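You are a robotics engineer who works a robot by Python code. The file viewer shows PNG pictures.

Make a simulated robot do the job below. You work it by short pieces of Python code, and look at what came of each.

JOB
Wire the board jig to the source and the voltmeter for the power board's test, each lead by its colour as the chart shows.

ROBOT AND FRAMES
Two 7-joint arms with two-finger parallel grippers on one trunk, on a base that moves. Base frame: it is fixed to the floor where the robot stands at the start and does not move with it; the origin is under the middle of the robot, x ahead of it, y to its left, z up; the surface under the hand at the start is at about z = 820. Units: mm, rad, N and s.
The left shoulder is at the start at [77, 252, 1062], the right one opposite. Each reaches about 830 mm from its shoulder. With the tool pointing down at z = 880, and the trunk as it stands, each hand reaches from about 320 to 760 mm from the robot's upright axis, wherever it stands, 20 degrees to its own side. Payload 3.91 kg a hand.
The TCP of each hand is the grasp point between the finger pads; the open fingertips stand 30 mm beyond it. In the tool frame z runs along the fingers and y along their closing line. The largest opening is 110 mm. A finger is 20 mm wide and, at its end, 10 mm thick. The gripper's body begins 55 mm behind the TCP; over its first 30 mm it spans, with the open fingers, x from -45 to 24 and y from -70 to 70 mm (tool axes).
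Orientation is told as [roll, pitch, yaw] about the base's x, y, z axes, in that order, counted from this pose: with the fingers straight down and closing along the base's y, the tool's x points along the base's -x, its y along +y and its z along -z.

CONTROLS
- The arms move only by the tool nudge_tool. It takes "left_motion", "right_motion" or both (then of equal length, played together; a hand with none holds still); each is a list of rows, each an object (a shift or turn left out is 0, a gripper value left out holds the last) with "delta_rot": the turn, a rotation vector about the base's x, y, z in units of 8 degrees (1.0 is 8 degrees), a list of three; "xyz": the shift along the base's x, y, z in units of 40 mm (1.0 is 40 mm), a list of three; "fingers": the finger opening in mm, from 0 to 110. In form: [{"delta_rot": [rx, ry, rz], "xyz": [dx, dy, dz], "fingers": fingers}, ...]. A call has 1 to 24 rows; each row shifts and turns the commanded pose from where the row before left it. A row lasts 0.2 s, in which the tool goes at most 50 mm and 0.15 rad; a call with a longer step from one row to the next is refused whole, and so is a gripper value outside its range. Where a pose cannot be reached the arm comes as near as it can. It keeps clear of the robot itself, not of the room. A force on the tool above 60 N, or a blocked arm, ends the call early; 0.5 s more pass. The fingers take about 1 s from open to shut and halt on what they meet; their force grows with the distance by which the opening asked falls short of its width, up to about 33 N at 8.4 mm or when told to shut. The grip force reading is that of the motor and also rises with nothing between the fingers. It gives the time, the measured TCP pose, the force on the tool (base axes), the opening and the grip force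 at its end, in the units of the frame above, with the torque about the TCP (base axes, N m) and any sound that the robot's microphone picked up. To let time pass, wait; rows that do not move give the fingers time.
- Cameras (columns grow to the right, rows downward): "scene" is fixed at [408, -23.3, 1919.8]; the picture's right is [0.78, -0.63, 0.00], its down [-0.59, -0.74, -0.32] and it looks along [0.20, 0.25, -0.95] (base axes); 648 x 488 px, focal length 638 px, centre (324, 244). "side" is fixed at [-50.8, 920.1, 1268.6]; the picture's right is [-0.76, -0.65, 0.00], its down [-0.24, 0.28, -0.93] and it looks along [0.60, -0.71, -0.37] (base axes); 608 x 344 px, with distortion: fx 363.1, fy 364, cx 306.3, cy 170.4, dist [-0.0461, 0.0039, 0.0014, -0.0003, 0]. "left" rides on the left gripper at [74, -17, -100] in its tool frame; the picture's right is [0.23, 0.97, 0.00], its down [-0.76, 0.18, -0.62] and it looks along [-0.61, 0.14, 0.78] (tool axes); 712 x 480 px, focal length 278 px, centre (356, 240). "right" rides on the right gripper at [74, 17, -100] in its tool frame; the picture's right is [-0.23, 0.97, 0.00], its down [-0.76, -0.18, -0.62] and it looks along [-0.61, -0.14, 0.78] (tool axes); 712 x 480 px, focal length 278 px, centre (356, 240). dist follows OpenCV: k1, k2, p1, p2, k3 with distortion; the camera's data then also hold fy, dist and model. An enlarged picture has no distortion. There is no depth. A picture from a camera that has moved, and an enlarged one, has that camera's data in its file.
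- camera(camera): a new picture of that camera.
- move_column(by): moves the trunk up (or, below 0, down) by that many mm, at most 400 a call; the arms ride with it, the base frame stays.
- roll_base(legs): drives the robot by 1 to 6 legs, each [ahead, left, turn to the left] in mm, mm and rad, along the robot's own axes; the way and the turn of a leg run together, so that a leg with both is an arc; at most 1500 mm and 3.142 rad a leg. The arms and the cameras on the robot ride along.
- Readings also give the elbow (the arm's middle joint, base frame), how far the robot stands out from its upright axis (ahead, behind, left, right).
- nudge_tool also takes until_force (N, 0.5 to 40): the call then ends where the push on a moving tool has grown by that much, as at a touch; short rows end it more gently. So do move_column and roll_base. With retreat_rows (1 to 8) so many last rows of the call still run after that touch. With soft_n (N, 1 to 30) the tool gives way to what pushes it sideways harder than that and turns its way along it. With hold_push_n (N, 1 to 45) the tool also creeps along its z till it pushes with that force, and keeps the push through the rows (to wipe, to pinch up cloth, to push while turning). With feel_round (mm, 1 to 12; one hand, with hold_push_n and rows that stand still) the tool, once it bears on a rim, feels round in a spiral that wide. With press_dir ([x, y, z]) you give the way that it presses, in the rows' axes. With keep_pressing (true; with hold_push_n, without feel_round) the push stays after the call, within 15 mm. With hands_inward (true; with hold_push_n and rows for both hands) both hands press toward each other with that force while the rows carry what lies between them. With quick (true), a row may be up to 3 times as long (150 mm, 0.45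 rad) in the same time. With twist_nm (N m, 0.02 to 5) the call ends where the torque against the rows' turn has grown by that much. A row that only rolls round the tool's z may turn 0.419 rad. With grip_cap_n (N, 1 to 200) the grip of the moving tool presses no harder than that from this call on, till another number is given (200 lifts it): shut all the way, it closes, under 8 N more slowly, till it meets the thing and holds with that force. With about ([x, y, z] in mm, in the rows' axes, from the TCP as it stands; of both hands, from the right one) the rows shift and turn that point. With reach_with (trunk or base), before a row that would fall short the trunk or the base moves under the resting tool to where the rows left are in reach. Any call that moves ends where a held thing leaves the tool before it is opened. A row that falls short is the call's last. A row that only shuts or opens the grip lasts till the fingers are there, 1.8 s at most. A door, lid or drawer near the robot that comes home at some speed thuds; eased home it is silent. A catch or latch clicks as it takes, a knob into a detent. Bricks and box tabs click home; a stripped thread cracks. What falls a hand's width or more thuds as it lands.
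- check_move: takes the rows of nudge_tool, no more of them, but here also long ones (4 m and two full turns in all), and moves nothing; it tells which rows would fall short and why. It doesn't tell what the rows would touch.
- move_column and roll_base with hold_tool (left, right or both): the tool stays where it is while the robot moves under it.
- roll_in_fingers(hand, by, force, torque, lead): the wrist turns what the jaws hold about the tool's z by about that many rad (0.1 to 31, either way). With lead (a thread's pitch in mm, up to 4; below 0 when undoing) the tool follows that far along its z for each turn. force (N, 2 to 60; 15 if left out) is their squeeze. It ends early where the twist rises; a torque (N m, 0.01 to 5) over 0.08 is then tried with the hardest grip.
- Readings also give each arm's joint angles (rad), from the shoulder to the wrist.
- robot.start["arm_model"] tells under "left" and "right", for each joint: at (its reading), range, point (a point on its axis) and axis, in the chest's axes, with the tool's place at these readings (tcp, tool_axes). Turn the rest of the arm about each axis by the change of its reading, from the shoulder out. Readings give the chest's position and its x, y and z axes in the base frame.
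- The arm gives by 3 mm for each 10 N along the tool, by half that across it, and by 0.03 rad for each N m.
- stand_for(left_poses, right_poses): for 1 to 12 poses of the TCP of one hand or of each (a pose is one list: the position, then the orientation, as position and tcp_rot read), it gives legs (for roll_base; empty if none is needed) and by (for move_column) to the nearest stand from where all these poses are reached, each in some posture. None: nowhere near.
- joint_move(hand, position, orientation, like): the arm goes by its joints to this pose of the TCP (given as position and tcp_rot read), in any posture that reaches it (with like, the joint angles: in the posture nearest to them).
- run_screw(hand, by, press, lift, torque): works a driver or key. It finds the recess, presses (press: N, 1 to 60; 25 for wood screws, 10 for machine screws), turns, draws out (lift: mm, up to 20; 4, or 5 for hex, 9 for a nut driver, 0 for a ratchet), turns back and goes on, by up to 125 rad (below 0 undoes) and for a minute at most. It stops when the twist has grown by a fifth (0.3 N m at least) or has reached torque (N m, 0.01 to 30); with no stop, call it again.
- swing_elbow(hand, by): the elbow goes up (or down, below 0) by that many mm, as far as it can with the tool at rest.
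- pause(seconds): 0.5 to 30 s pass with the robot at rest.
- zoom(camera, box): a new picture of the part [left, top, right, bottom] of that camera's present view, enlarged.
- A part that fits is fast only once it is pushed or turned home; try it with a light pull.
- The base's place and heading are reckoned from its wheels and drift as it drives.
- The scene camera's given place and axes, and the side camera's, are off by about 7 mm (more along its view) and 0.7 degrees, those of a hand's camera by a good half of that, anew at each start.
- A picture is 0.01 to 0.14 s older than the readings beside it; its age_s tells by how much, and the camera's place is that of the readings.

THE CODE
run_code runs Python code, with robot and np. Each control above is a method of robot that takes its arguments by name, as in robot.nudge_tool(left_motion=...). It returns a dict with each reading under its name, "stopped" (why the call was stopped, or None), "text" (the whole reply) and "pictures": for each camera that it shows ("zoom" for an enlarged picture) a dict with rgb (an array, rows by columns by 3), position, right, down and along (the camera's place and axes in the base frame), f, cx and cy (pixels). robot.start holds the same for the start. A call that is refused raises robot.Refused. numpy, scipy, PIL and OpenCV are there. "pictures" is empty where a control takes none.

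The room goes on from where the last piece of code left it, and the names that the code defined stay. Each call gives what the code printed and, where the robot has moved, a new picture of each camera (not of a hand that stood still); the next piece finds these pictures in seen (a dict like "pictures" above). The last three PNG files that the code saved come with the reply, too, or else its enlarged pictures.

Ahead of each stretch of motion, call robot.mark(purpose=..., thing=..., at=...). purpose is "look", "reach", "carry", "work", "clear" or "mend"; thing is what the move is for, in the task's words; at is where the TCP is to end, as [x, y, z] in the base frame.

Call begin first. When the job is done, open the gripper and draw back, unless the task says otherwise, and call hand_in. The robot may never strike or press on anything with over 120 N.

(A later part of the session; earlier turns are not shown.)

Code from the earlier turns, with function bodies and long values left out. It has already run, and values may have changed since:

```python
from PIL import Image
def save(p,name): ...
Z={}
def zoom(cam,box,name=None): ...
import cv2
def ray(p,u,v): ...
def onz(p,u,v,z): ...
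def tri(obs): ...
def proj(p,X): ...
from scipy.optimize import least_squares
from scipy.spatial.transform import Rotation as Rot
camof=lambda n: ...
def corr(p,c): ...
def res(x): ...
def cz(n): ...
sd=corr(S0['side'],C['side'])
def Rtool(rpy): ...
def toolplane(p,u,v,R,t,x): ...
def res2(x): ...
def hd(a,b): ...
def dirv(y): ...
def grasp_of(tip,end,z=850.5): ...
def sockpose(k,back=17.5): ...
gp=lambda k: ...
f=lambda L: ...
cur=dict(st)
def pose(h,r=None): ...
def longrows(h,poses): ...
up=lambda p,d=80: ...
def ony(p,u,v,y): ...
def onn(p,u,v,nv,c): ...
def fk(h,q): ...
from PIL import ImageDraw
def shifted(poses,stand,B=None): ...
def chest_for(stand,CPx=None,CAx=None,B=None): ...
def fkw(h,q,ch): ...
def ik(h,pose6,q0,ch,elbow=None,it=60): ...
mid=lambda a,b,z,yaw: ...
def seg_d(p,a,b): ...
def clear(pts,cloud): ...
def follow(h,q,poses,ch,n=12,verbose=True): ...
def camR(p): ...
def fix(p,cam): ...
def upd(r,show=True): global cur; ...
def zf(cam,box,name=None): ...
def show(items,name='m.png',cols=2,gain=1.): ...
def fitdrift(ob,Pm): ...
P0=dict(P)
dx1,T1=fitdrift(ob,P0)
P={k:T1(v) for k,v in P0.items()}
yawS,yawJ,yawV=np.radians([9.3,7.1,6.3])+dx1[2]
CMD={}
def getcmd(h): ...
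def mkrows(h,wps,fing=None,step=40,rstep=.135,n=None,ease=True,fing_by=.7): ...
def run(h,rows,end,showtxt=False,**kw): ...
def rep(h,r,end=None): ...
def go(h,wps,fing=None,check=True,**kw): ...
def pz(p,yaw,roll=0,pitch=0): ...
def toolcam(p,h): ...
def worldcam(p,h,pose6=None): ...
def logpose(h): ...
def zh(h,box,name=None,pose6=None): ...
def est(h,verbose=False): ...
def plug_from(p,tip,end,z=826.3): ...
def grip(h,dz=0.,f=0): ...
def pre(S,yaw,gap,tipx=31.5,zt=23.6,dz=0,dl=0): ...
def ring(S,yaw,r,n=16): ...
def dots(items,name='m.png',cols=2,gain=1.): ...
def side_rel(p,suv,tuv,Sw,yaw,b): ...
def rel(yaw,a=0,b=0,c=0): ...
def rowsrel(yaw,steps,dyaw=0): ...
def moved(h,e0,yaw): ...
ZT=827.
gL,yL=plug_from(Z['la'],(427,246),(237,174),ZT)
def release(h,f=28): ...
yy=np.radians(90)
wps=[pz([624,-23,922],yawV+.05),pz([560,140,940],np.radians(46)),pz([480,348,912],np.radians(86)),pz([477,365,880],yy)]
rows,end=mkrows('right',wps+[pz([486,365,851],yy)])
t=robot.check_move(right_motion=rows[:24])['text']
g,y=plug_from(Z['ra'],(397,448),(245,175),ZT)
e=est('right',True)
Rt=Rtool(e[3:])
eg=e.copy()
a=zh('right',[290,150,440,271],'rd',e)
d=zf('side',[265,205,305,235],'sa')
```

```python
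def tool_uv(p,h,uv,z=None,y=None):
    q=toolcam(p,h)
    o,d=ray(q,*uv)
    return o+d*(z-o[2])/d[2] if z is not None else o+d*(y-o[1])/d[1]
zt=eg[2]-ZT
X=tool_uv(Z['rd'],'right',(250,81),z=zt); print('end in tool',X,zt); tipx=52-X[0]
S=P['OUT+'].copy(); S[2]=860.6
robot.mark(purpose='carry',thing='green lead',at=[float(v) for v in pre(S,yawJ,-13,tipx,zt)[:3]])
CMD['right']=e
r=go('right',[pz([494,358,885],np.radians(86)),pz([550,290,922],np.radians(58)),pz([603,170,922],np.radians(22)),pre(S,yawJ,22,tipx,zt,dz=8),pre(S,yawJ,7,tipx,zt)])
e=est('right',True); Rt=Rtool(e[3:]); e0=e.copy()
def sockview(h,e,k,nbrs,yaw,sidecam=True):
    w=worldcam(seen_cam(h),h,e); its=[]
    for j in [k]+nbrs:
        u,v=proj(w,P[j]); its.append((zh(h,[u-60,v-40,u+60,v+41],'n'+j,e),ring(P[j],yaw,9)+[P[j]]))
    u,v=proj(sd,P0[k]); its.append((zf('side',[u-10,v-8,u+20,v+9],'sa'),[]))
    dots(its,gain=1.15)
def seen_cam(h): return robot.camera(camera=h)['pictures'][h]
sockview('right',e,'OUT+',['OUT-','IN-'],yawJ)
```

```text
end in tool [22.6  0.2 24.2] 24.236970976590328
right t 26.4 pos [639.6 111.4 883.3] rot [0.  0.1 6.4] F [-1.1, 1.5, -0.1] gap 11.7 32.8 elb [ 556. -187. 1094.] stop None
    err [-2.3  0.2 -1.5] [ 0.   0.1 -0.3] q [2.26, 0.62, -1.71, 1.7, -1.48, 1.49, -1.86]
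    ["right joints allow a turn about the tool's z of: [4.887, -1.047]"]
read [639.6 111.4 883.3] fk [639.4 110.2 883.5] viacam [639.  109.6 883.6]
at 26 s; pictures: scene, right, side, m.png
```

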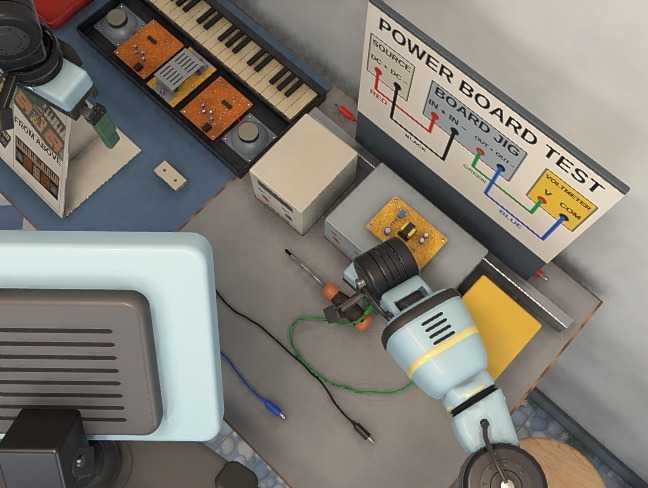

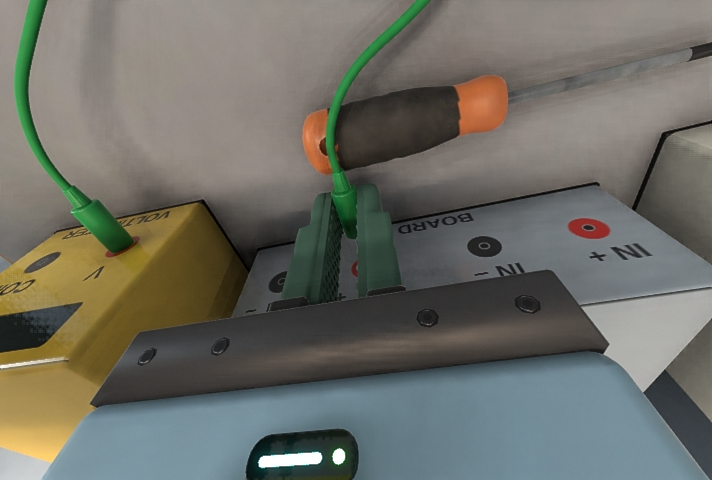

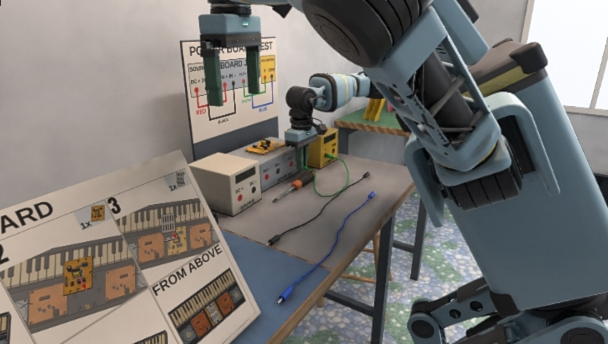

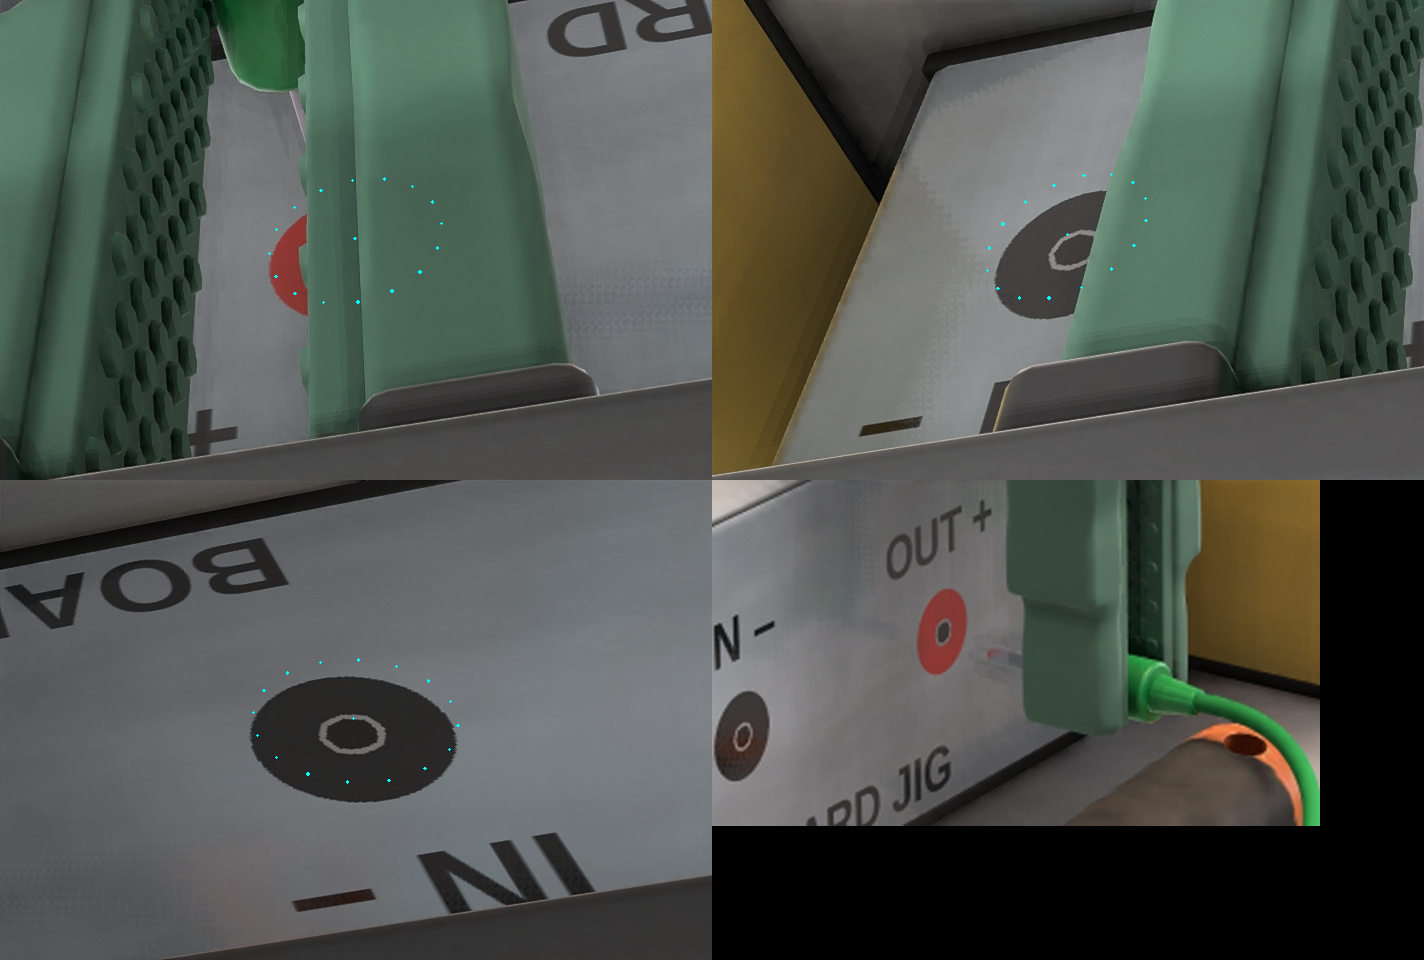

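```python
def offset(h,e,k,handobs,side,tipx,zt,yaw,ytip=0.,sname='sa'):
    Rt=Rtool(e[3:]); tip=e[:3]+Rt@np.array([-tipx,ytip,zt]); nv=dirv(yaw); lv=dirv(yaw+np.pi/2)
    def f(x):
        off=x[0]*nv+x[1]*lv+[0,0,x[2]]   # tip minus socket
        Sk=tip-off; r=[]
        for j,uv in handobs:
            dj=P[j]-P[k]; dj[2]=0; dj=(dj@lv)*lv if j[0]==k[0] or {j[0],k[0]}<={'I','O'} or {j[0],k[0]}<={'V','C'} else dj
            r+=list((proj(Z['n'+j],Sk+dj)-uv)/4)
        if side:
            Sw=onn(Z[sname],*side[0],lv,P0[k]@lv)
            r+=list((proj(Z[sname],Sw+off)-side[1])/np.array([3,2.]))
        r+=list((Sk-P[k])/3.)
        return np.array(r)
    s=least_squares(f,np.array([-7.,0,0])); print('tip rel socket (along,left,up)',s.x.round(1),'res',s.fun.round(1)); return s.x
off=offset('right',e,'OUT+',[('IN-',(352,254)),('OUT-',(365,251))],((231,152),(275,173)),tipx,zt,yawJ)
print(side_rel(Z['sa'],(231,152),(485,222),P0['OUT+'],yawJ,off[1]))
```

```text
tip rel socket (along,left,up) [-11.3  -0.7  -2.2] res [ 0.8  0.1 -1.6  0.2  0.9 -0.9  0.6  0.1  0.1]
[-62.6  -0.7  -2.8]
at 26 s; pictures: none, as the robot has not moved
```

```python
def split(d,m):
    n=max(1,int(np.ceil(abs(d)/m))); return [d/n]*n
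def insert(h,yaw,off,dyaw=0,extra=4.5):
    e0=est(h); gap=-off[0]
    a1=max(0,min(gap-3.5,gap*.6))
    steps=[(a1*.5,-off[1]*.7,-off[2]*.7),(a1*.5,-off[1]*.3,-off[2]*.3)]+[(s,0,0) for s in split(gap-a1+8,3.2)]
    r=run(h,rowsrel(yaw,steps,dyaw),None,until_force=9); e=moved(h,e0,yaw)
    depth=(e[:3]-e0[:3])@dirv(yaw)-gap; print('depth',depth.round(1))
    if depth<4: return False,e0
    rest=(13.8+extra-8) if not r['stopped'] else (13.8+extra-depth)
    r=run(h,rowsrel(yaw,[(s,0,0) for s in split(rest,2.2)]),None,until_force=22); e=moved(h,e0,yaw)
    print('depth',((e[:3]-e0[:3])@dirv(yaw)-gap).round(1))
    return 'snap' in r['text'],e0
def pull(h,yaw,e0):
    F=np.array(cur[h+'_force'])@dirv(yaw); d=(4.2-F)/2.15
    r=run(h,rowsrel(yaw,[(-d*.6,0,0),(-d*.4,0,0)])+[{},{}],None); e=moved(h,e0,yaw); print('pull N',(np.array(cur[h+'_force'])@dirv(yaw)).round(1)); return e
robot.mark(purpose='work',thing='green lead',at=[float(v) for v in pre(S,yawJ,-13,tipx,zt)[:3]])
ok,e0=insert('right',yawJ,[-11.3,-.6,-2.3],.3)
if ok: e=pull('right',yawJ,e0)
e=est('right'); sockview('right',e,'OUT+',[],yawJ)
```

```text
right t 27.9 pos [658.5 112.6 886.1] rot [0.1 0.3 7.1] F [-4.8, 1.4, 2.3] gap 11.7 32.8 elb [ 559. -177. 1095.] stop None
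    ["right joints allow a turn about the tool's z of: [4.887, -1.047]"]
moved along/left/up [18.8 -0.   2.5] torque [0.04, 0.07, 0.04]
depth 7.5
right t 29.2 pos [665.3 113.  886.2] rot [0.1 1.  7. ] F [-15.7, -4.6, 1.1] gap 11.7 32.7 elb [ 556. -172. 1094.] stop None
    ["right joints allow a turn about the tool's z of: [5.236, -1.047]", 'heard: snap']
moved along/left/up [25.9  0.   2.9] torque [-0.07, 0.28, -0.04]
depth 14.6
right t 30.1 pos [664.7 113.7 885.6] rot [ 0.2 -0.3  6.8] F [6.6, 2.0, -0.5] gap 11.7 32.8 elb [ 557. -177. 1093.] stop None
    ["right joints allow a turn about the tool's z of: [4.887, -1.047]"]
moved along/left/up [24.8 -0.1  2.6] torque [0.07, -0.09, 0.01]
pull N 6.8
at 30 s; pictures: scene, right, side, m.png
```

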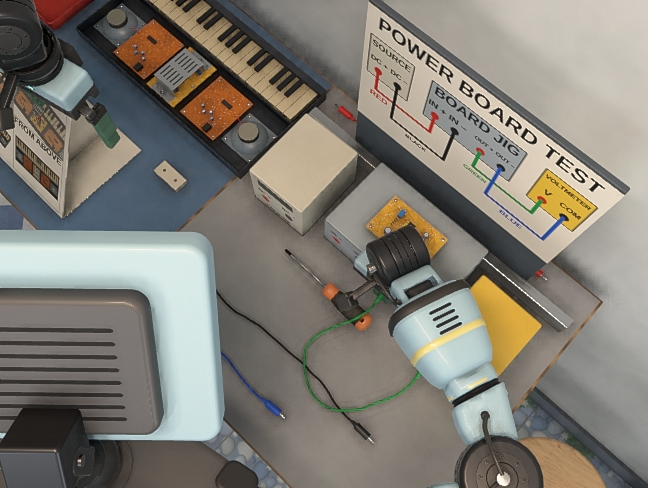

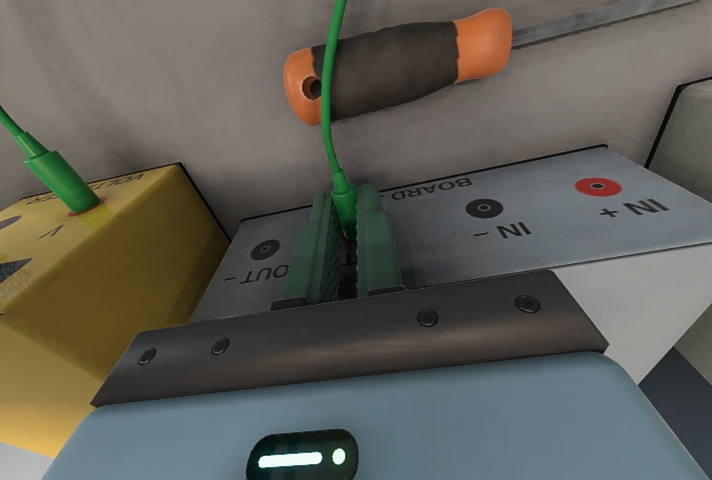

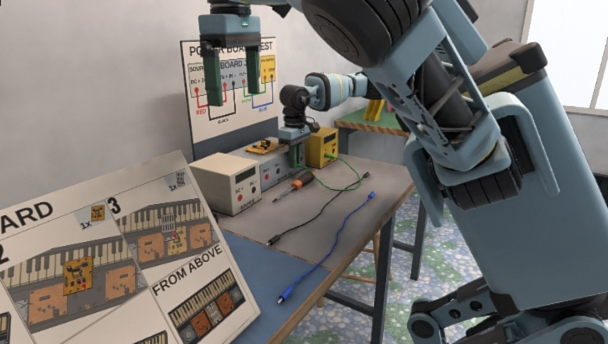

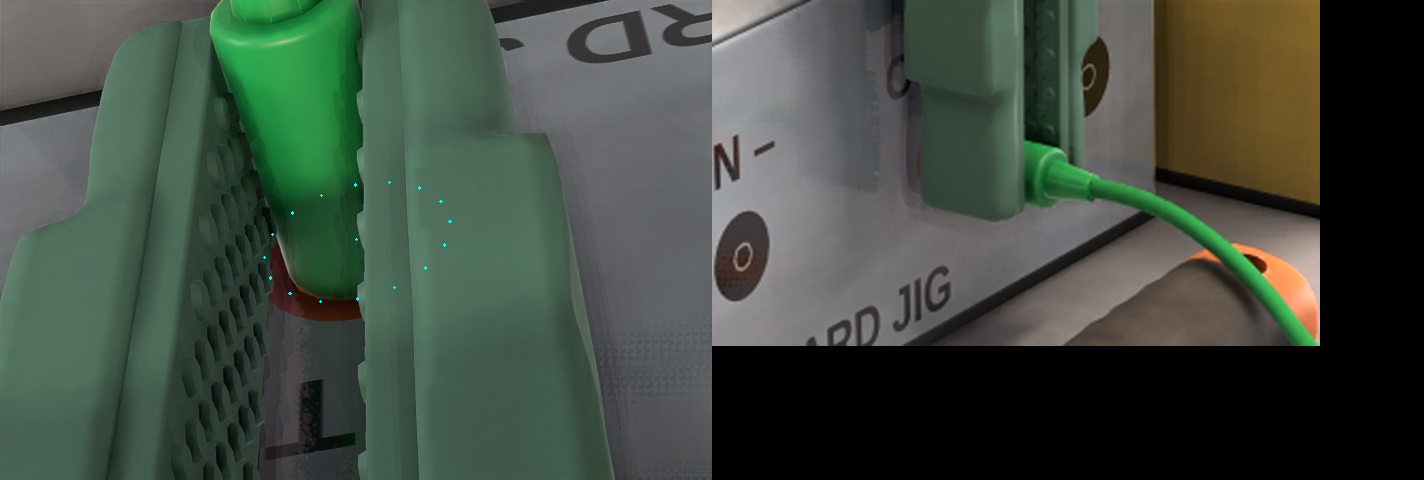

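```python
a=zf('scene',[250,290,430,460],'ca'); d=zf('side',[300,150,390,215],'sb')
show([(a,[]),(d,[])],gain=1.2)
```

```text
at 30 s; pictures: m.png
```

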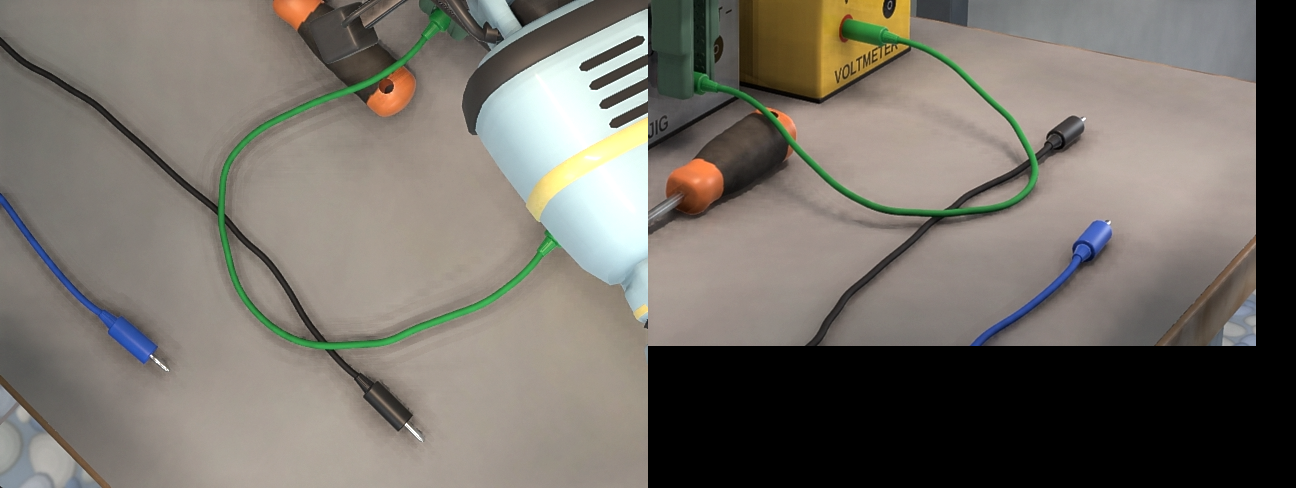

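```python
g,y=plug_from(Z['ca'],(423,441),(361,376),ZT); g=T1(g); y+=dx1[2]; print(g,np.degrees(y))
print([T1(onz(Z['ca'],*uv,826)).round(0).tolist() for uv in[(221,210),(235,280),(270,325),(330,347),(400,337)]])
g=np.array([489.8,-28.6,827]); y=np.radians(-85.3)
robot.mark(purpose='clear',thing='green lead',at=[658,112,922])
CMD['right']=release('right',28)
robot.mark(purpose='reach',thing='black lead',at=[490,-29,851])
r=go('right',[pz([658,111,922],yawJ-.05),pz([575,45,938],np.radians(-38)),pz([497,-22,912],np.radians(-80)),pz([g[0],g[1],878],y)],fing=32)
e=est('right',True)
a=zh('right',[270,110,450,231],'ra',e); d=zf('side',[280,150,330,180],'sa')
show([(a,[g,g+dirv(y)*31.5]),(d,[])])
```

```text
tip [491.2 -55.9 827. ] end [487.3  -6.3 827. ] len 49.8 yaw -85.5 grasp [488.7 -24.5 827. ]
[489.1 -29.  827. ] -85.86564277317657
[[487.0, 114.0, 826.0], [467.0, 78.0, 826.0], [466.0, 45.0, 826.0], [485.0, 13.0, 826.0], [519.0, -9.0, 826.0]]
right t 31.1 pos [664.3 113.7 886.1] rot [ 0.2 -0.3  6.8] F [-0.7, 0.1, -0.2] gap 27.5 0.1 elb [ 556. -177. 1093.] stop None
    ["right joints allow a turn about the tool's z of: [4.887, -1.047]"]
right t 34.6 pos [484.9 -28.1 878.8] rot [  0.1   0.5 -85.5] F [0.4, 0.1, -0.2] gap 31.7 0.1 elb [ 480. -339. 1093.] stop None
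    err [-4.9  0.5  0.8] [ 0.1  0.5 -0.2] q [2.36, 1.13, -1.8, 2.47, -1.52, 1.48, 0.0]
    ["right joints allow a turn about the tool's z of: [2.967, -2.967]"]
read [484.9 -28.1 878.8] fk [486.4 -28.1 878.4] viacam [484.6 -29.5 879.1]
at 35 s; pictures: scene, right, side, m.png
```

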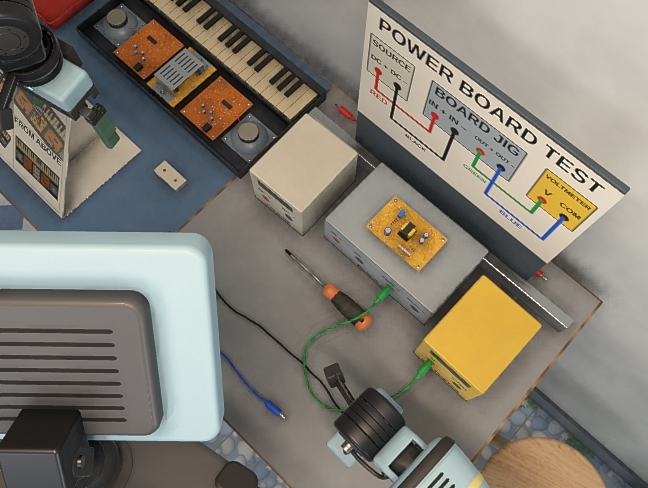

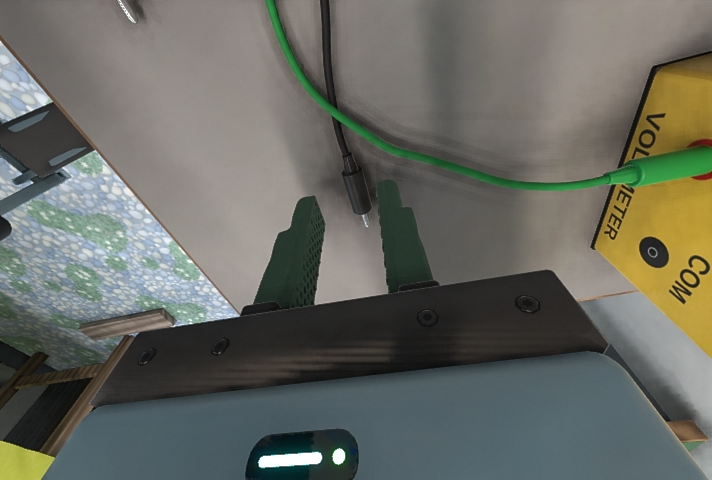

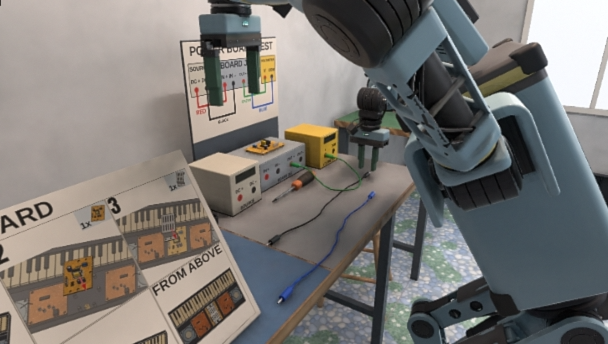

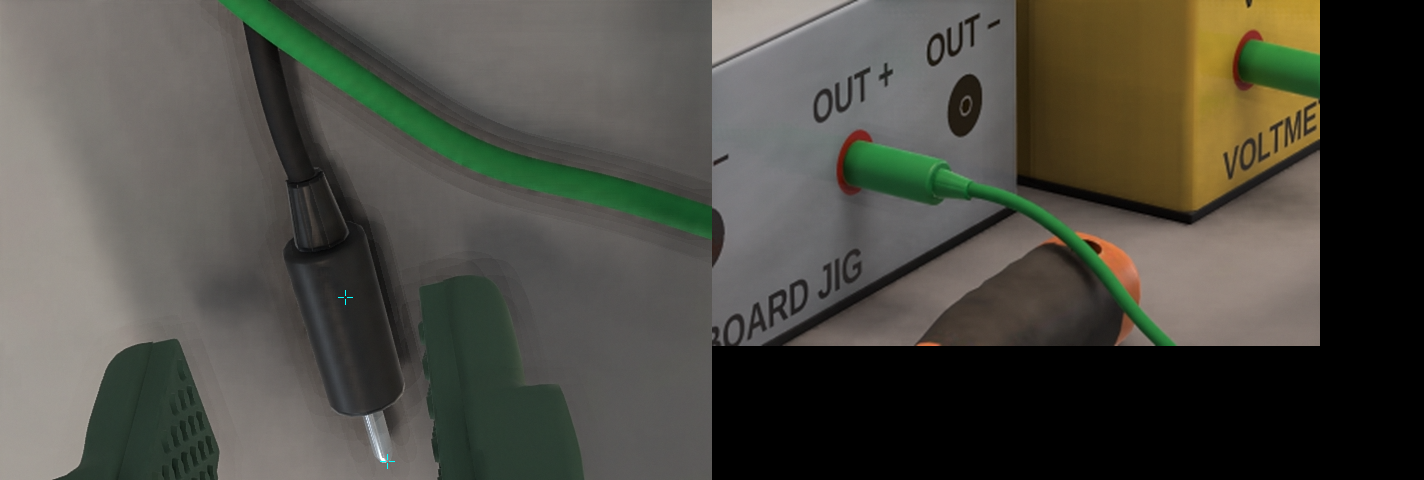

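```python
g,y=plug_from(Z['ra'],(385,464),(305,175),ZT)
CMD['right']=e
r=go('right',[pz([g[0],g[1],866],y),pz([g[0],g[1],851.8],y)],step=12)
e=est('right',True)
def close_at(h,z=851.2):
    e=est(h); dz=z-e[2]
    rows=([{'xyz':[0,0,dz/40],'fingers':cur[h+'_finger_gap']-4}] if abs(dz)>.9 else [])+[{'fingers':0}]
    r=run(h,rows,None); e=est(h,True); Rt=Rtool(e[3:])
    a=zh(h,[290,150,440,271] if h=='right' else [272,150,422,271],'rd',e)
    return e,(a,[e[:3]+Rt@np.array(x) for x in[(-31.5,0,e[2]-ZT),(20.5,0,e[2]-ZT),(0,0,e[2]-ZT)]])
eg,it=close_at('right'); show([it],gain=1.4)
```

```text
tip [491.8 -60.5 827. ] end [486.9  -8.8 827. ] len 51.9 yaw -84.5 grasp [488.8 -29.2 827. ]
right t 35.7 pos [490.2 -30.  851.5] rot [ -0.3   0.1 -84.3] F [0.8, 0.2, 0.1] gap 31.7 0.1 elb [ 481. -335. 1083.] stop None
    err [ 1.4 -0.8 -0.3] [-0.3  0.1  0.2] q [2.29, 1.12, -1.83, 2.45, -1.61, 1.44, -0.03]
    ["right joints allow a turn about the tool's z of: [2.967, -2.967]"]
read [490.2 -30.  851.5] fk [491.7 -28.6 851.4] viacam [490.  -30.6 852.5]
right t 36.2 pos [490.2 -29.9 851.6] rot [ -0.3   0.1 -84.3] F [0.2, -0.4, 0.8] gap 11.4 33.2 elb [ 481. -335. 1083.] stop None
    ["right joints allow a turn about the tool's z of: [2.967, -2.967]"]
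read [490.2 -29.9 851.6] fk [491.5 -28.6 851.1] viacam [490.  -30.6 852.4]
at 36 s; pictures: scene, right, side, m.png
```

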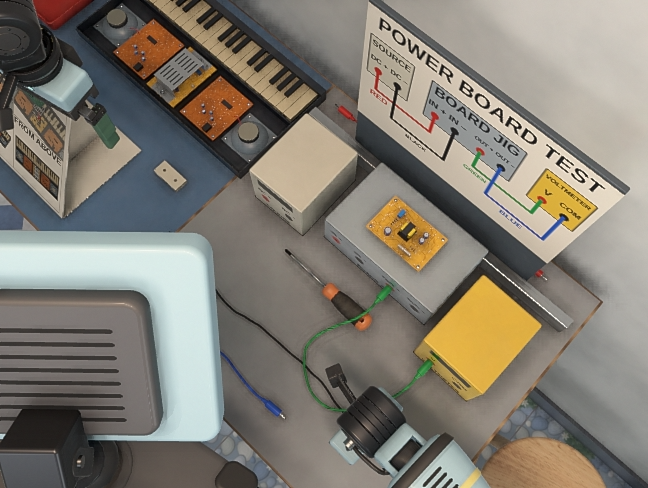

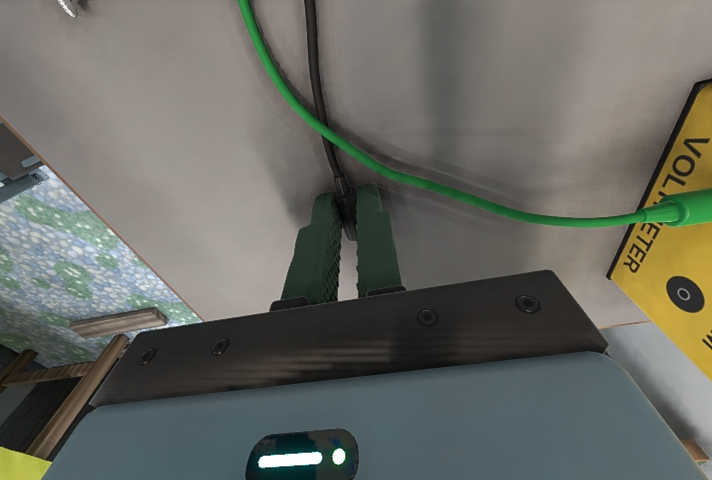

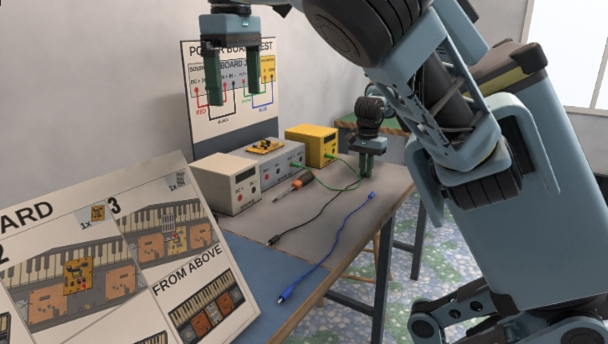

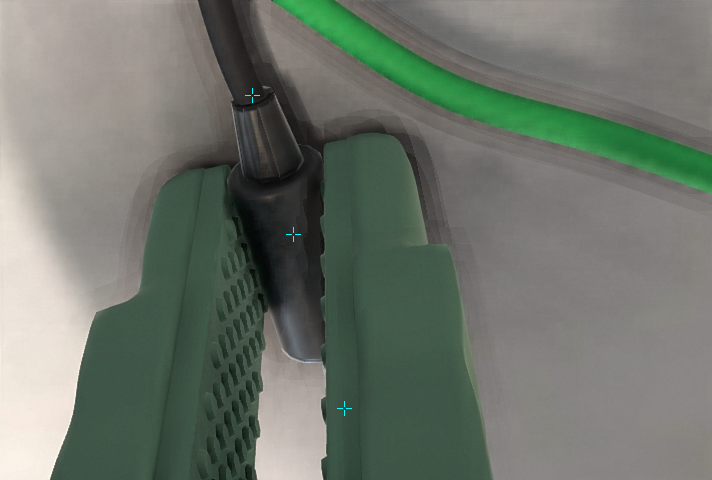

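```python
zt=eg[2]-ZT; X=tool_uv(Z['rd'],'right',(253,96),z=zt); tipx=52-X[0]; print(tipx,zt)
S=P['IN-']+dirv(yawJ)*1.3; S[2]=861.3
robot.mark(purpose='carry',thing='black lead',at=[float(v) for v in pre(S,yawJ,-13,tipx,zt)[:3]])
CMD['right']=eg
D=np.radians
r=go('right',[pz([462,-30,868],D(-84),D(-7)),pz([436,-5,900],D(-82),D(-12)),pz([452,55,955],D(-74),D(-6)),pz([540,140,955],D(-48)),pz([600,176,920],D(-10)),pre(S,yawJ,20,tipx,zt,dz=6),pre(S,yawJ,7,tipx,zt)])
if r:
    e=est('right',True); sockview('right',e,'IN-',['IN+','OUT+'],yawJ)
```

```text
31.539159373267374 24.711435381362207
right t 40.5 pos [634.5 180.5 882.7] rot [ 0.1 -0.2  6.8] F [0.0, 0.2, -0.7] gap 11.3 33.4 elb [ 562. -123. 1091.] stop None
    err [ 1.5  0.4 -3.3] [ 0.1 -0.2  0. ] q [2.21, 0.42, -1.66, 1.55, -1.5, 1.51, -1.82]
    ["right joints allow a turn about the tool's z of: [4.887, -1.047]"]
read [634.5 180.5 882.7] fk [634.4 179.4 883.9] viacam [634.4 179.5 884.6]
at 41 s; pictures: scene, right, side, m.png
```

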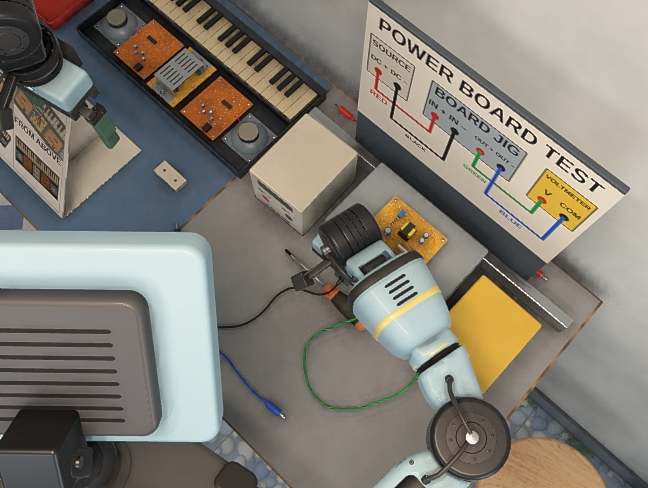

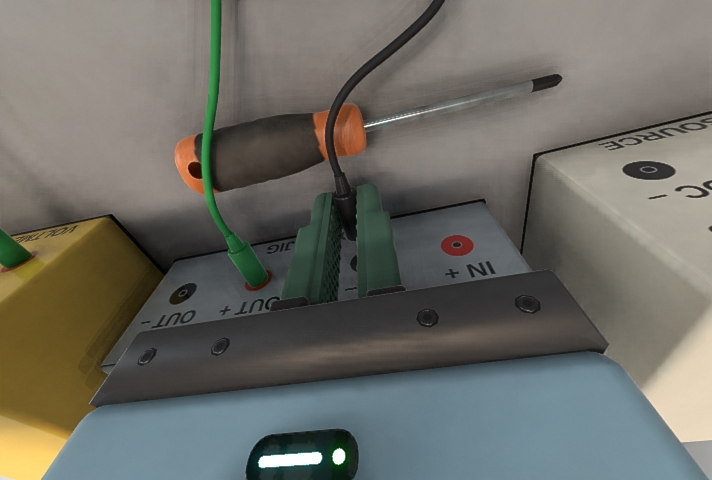

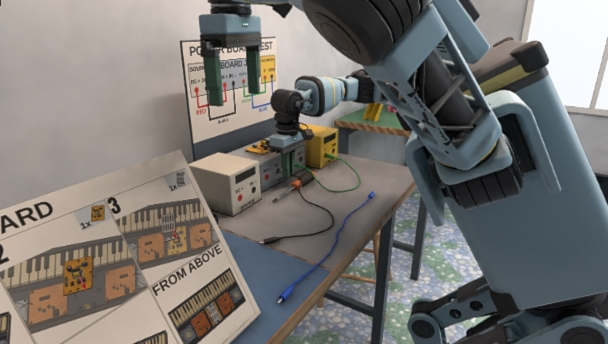

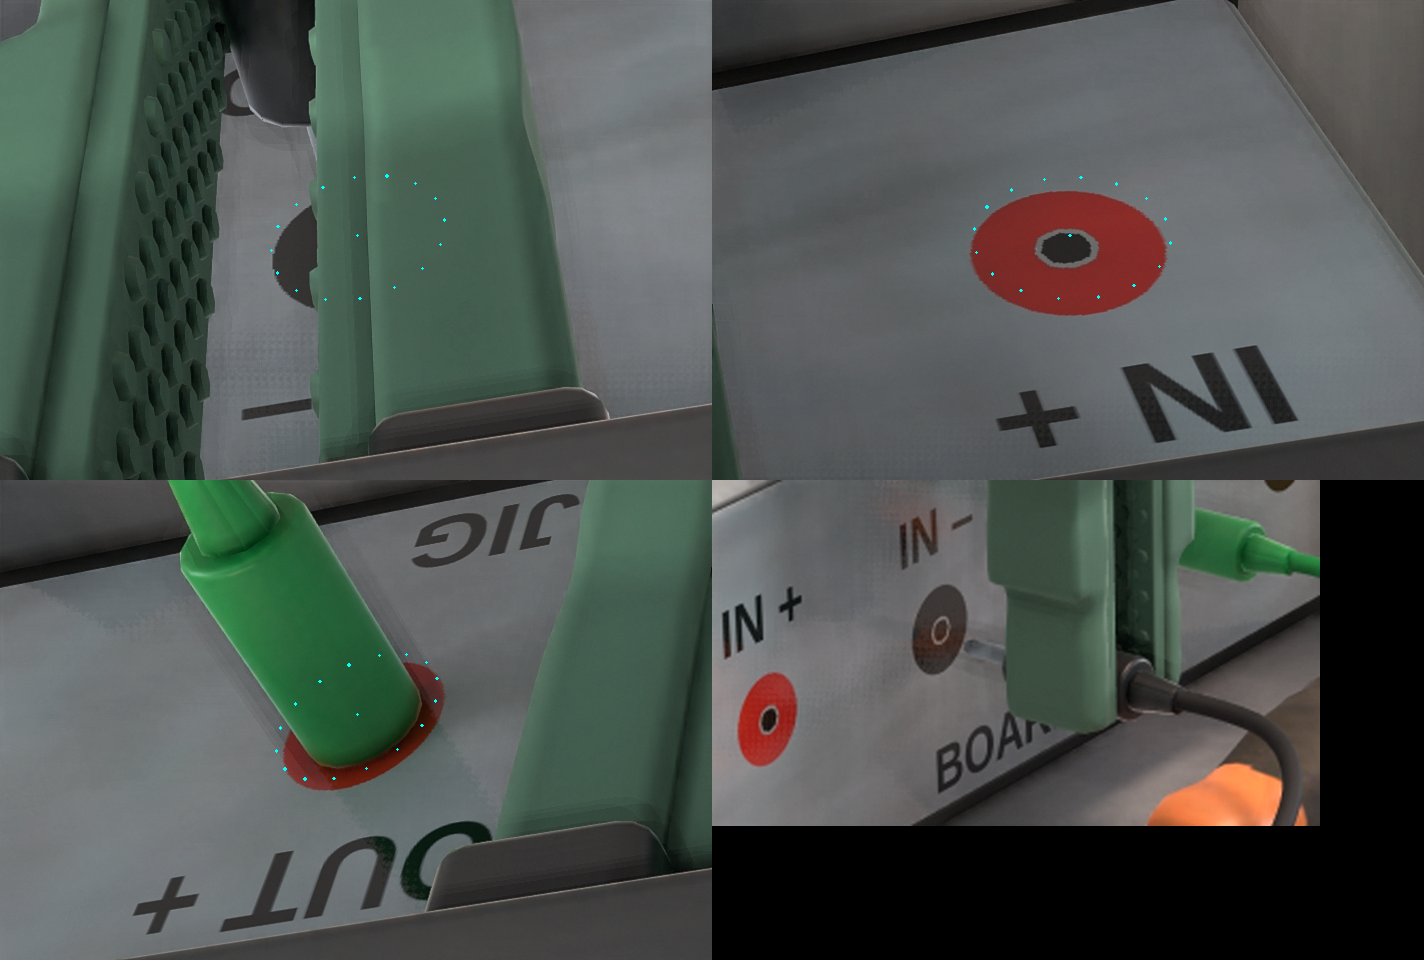

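```python
off=offset('right',e,'IN-',[('IN+',(354,248)),('OUT+',(362,246))],((228,149),(252,166)),tipx,zt,yawJ)
rear=side_rel(Z['sa'],(228,149),(464,220),P0['IN-'],yawJ,off[1]); print(rear)
if abs(off[1])<3 and abs(off[2])<4:
    robot.mark(purpose='work',thing='black lead',at=[float(v) for v in pre(S,yawJ,-13,tipx,zt)[:3]])
    ok,e0=insert('right',yawJ,off,0,extra=4)
    if ok: e=pull('right',yawJ,e0)
    e=est('right'); sockview('right',e,'IN-',[],yawJ)
```

```text
tip rel socket (along,left,up) [-5.5  0.  -2. ] res [ 0.6  1.1 -0.7 -0.2 -0.5 -1.   0.4 -0.1  0.1]
[-57.1   0.   -2.6]
right t 42.7 pos [646.  181.4 887.1] rot [0.3 0.1 6.9] F [-2.3, 0.3, 0.1] gap 11.3 33.2 elb [ 562. -117. 1087.] stop None
    ["right joints allow a turn about the tool's z of: [4.887, -1.047]"]
moved along/left/up [11.2  0.5  3.2] torque [0.05, 0.07, 0.07]
depth 5.7
right t 44.0 pos [652.9 182.7 886.1] rot [0.2 0.4 6.8] F [-8.3, -1.1, -0.1] gap 11.3 32.8 elb [ 563. -114. 1087.] stop None
    ["right joints allow a turn about the tool's z of: [4.887, -1.047]", 'heard: snap']
moved along/left/up [17.9  0.7  2.9] torque [0.02, 0.21, 0.0]
depth 12.4
right t 44.9 pos [652.6 182.6 885.8] rot [ 0.5 -0.3  6.8] F [4.9, 3.0, -3.1] gap 11.3 32.9 elb [ 566. -118. 1087.] stop None
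    ["right joints allow a turn about the tool's z of: [4.887, -1.047]"]
moved along/left/up [18.3  0.9  3.1] torque [0.06, 0.01, 0.04]
pull N 5.2
at 45 s; pictures: scene, right, side, m.png
```

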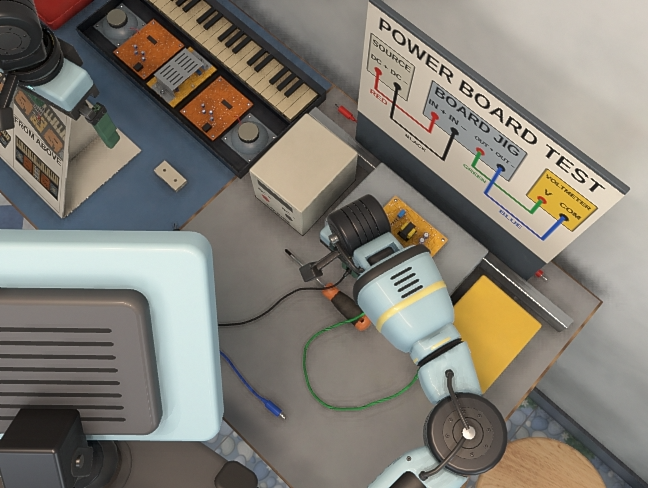

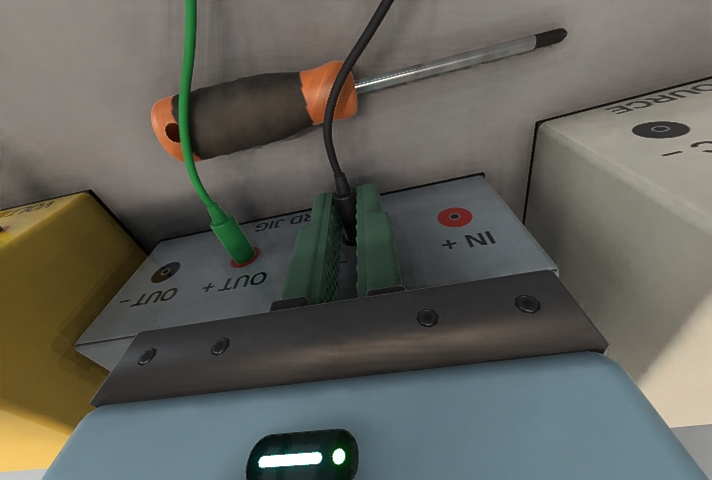

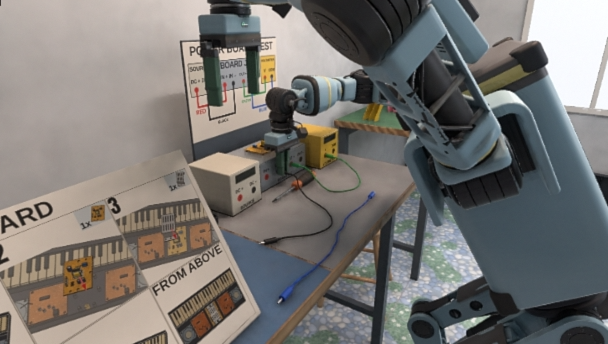

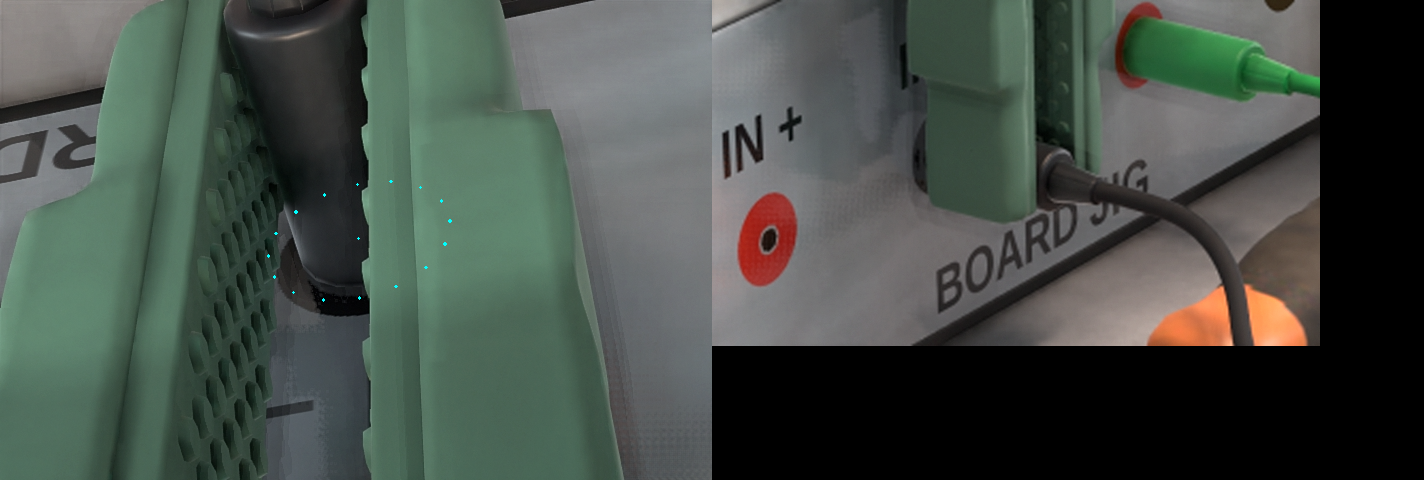

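```python
def topview(p,name,x0=260,x1=720,y0=-160,y1=620,z=824,s=1.6,T=None):
    xs=np.arange(x1,x0,-1/s); ys=np.arange(y1,y0,-1/s); Yg,Xg=np.meshgrid(ys,xs)
    Pw=np.stack([Xg,Yg,np.full_like(Xg,z)],-1)
    if T is not None: Pw=T(Pw.reshape(-1,3)).reshape(Pw.shape)
    d=Pw-p['position']; w=d@p['along']; u=p['cx']+p['f']*(d@p['right'])/w; v=p['cy']+p.get('fy',p['f'])*(d@p['down'])/w
    u[w<=0]=-10
    im=Image.fromarray(cv2.remap(np.ascontiguousarray(p['rgb']).astype(np.uint8),u.astype(np.float32),v.astype(np.float32),cv2.INTER_LINEAR)); dd=ImageDraw.Draw(im)
    for x in range(int(np.ceil(x0/50))*50,x1,50):
        for y in range(int(np.ceil(y0/50))*50,y1,50):
            a,b=(y1-y)*s,(x1-x)*s; dd.ellipse([a-1.5,b-1.5,a+1.5,b+1.5],fill='yellow')
            if x%100==0 and y%100==0: dd.text((a+3,b+2),f'{x},{y}',fill='yellow')
    im.save(name)
def Tinv(x):
    return lambda X:Rot.from_euler('z',-x[2]).apply(np.array(X,float)-[600+x[0],150+x[1],0])+[600,150,0]
d=zf('side',[245,160,400,310],'sb'); topview(d,'t1.png',T=Tinv(dx1))
eL=est('left'); a=zh('left',[60,0,460,270],'la',eL); topview(a,'t2.png',y0=150)
```

```text
at 45 s; pictures: t1.png, t2.png
```

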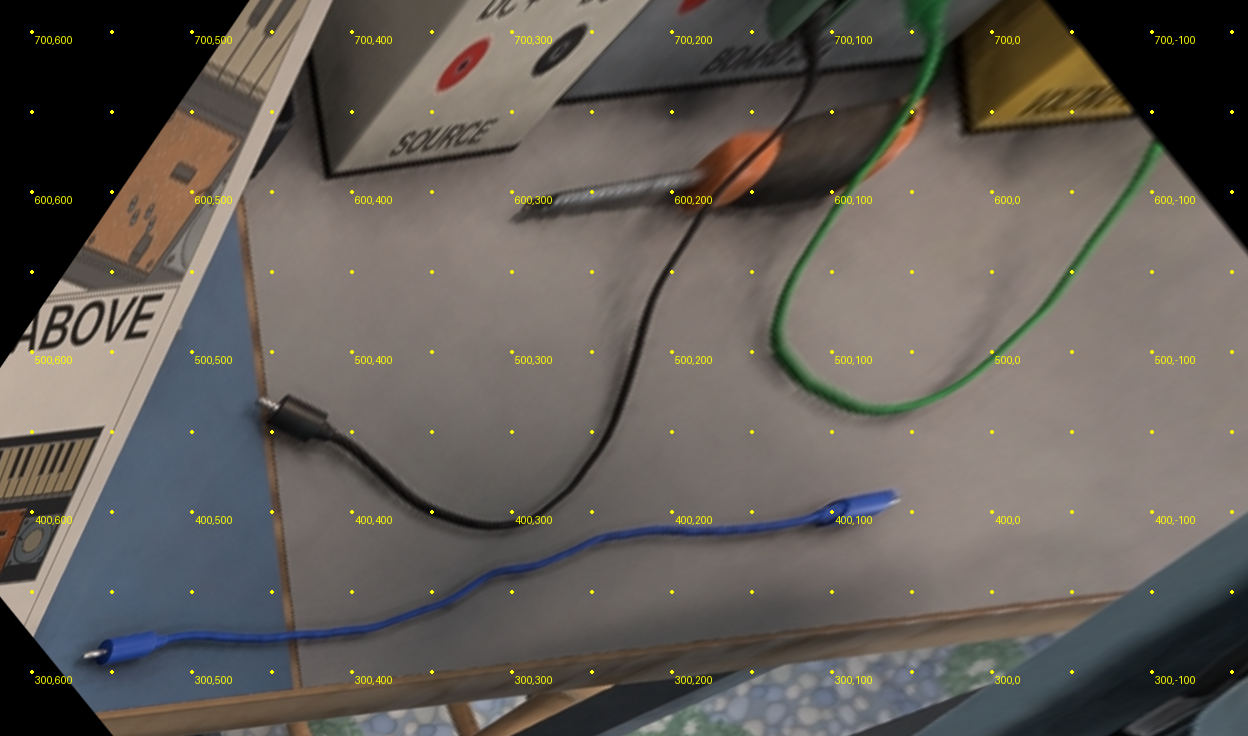

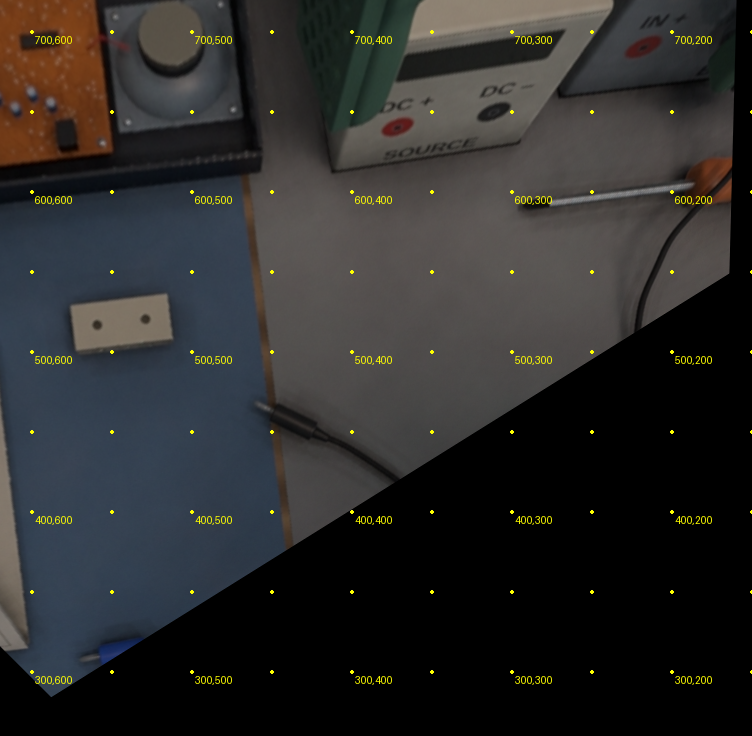

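```python
g,y=grasp_of(P['blueRtip'],P['blueRend']); print(g,np.degrees(y))
robot.mark(purpose='clear',thing='black lead',at=[647,182,922])
e=release('right',28); CMD['right']=e-np.r_[dirv(yawJ)*2.5,0,0,0]
robot.mark(purpose='reach',thing='blue lead',at=[float(g[0]),float(g[1]),851])
r=go('right',[pz([645,181,922],yawJ-.05),pz([530,140,938],np.radians(-35)),pz([415,98,912],np.radians(-73)),pz([g[0]+1,g[1],878],y)],fing=32)
e=est('right',True)
a=zh('right',[270,110,450,231],'ra',e); d=zf('side',[265,155,315,185],'sa')
show([(a,[[g[0],g[1],ZT],P['blueRtip']]),(d,[])])
```

```text
[399.2  93.3 850.5] -78.5357698843402
right t 46.4 pos [652.7 182.5 885.8] rot [ 0.6 -0.5  7. ] F [0.1, 0.0, -0.3] gap 28.4 0.0 elb [ 562. -113. 1088.] stop None
    ["right joints allow a turn about the tool's z of: [4.887, -1.047]"]
right t 49.6 pos [399.8  96.3 877.8] rot [ -0.5   0.7 -78.6] F [0.0, -0.1, -0.1] gap 31.3 0.0 elb [ 556. -170. 1118.] stop None
    err [-0.4  3.  -0.2] [-0.5  0.7 -0. ] q [2.31, 0.56, -1.75, 2.46, -1.53, 1.38, 0.43]
    ["right joints allow a turn about the tool's z of: [2.618, -3.316]"]
read [399.8  96.3 877.8] fk [400.3  95.7 876.2] viacam [398.7  95.3 877.4]
at 50 s; pictures: scene, right, side, m.png
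```

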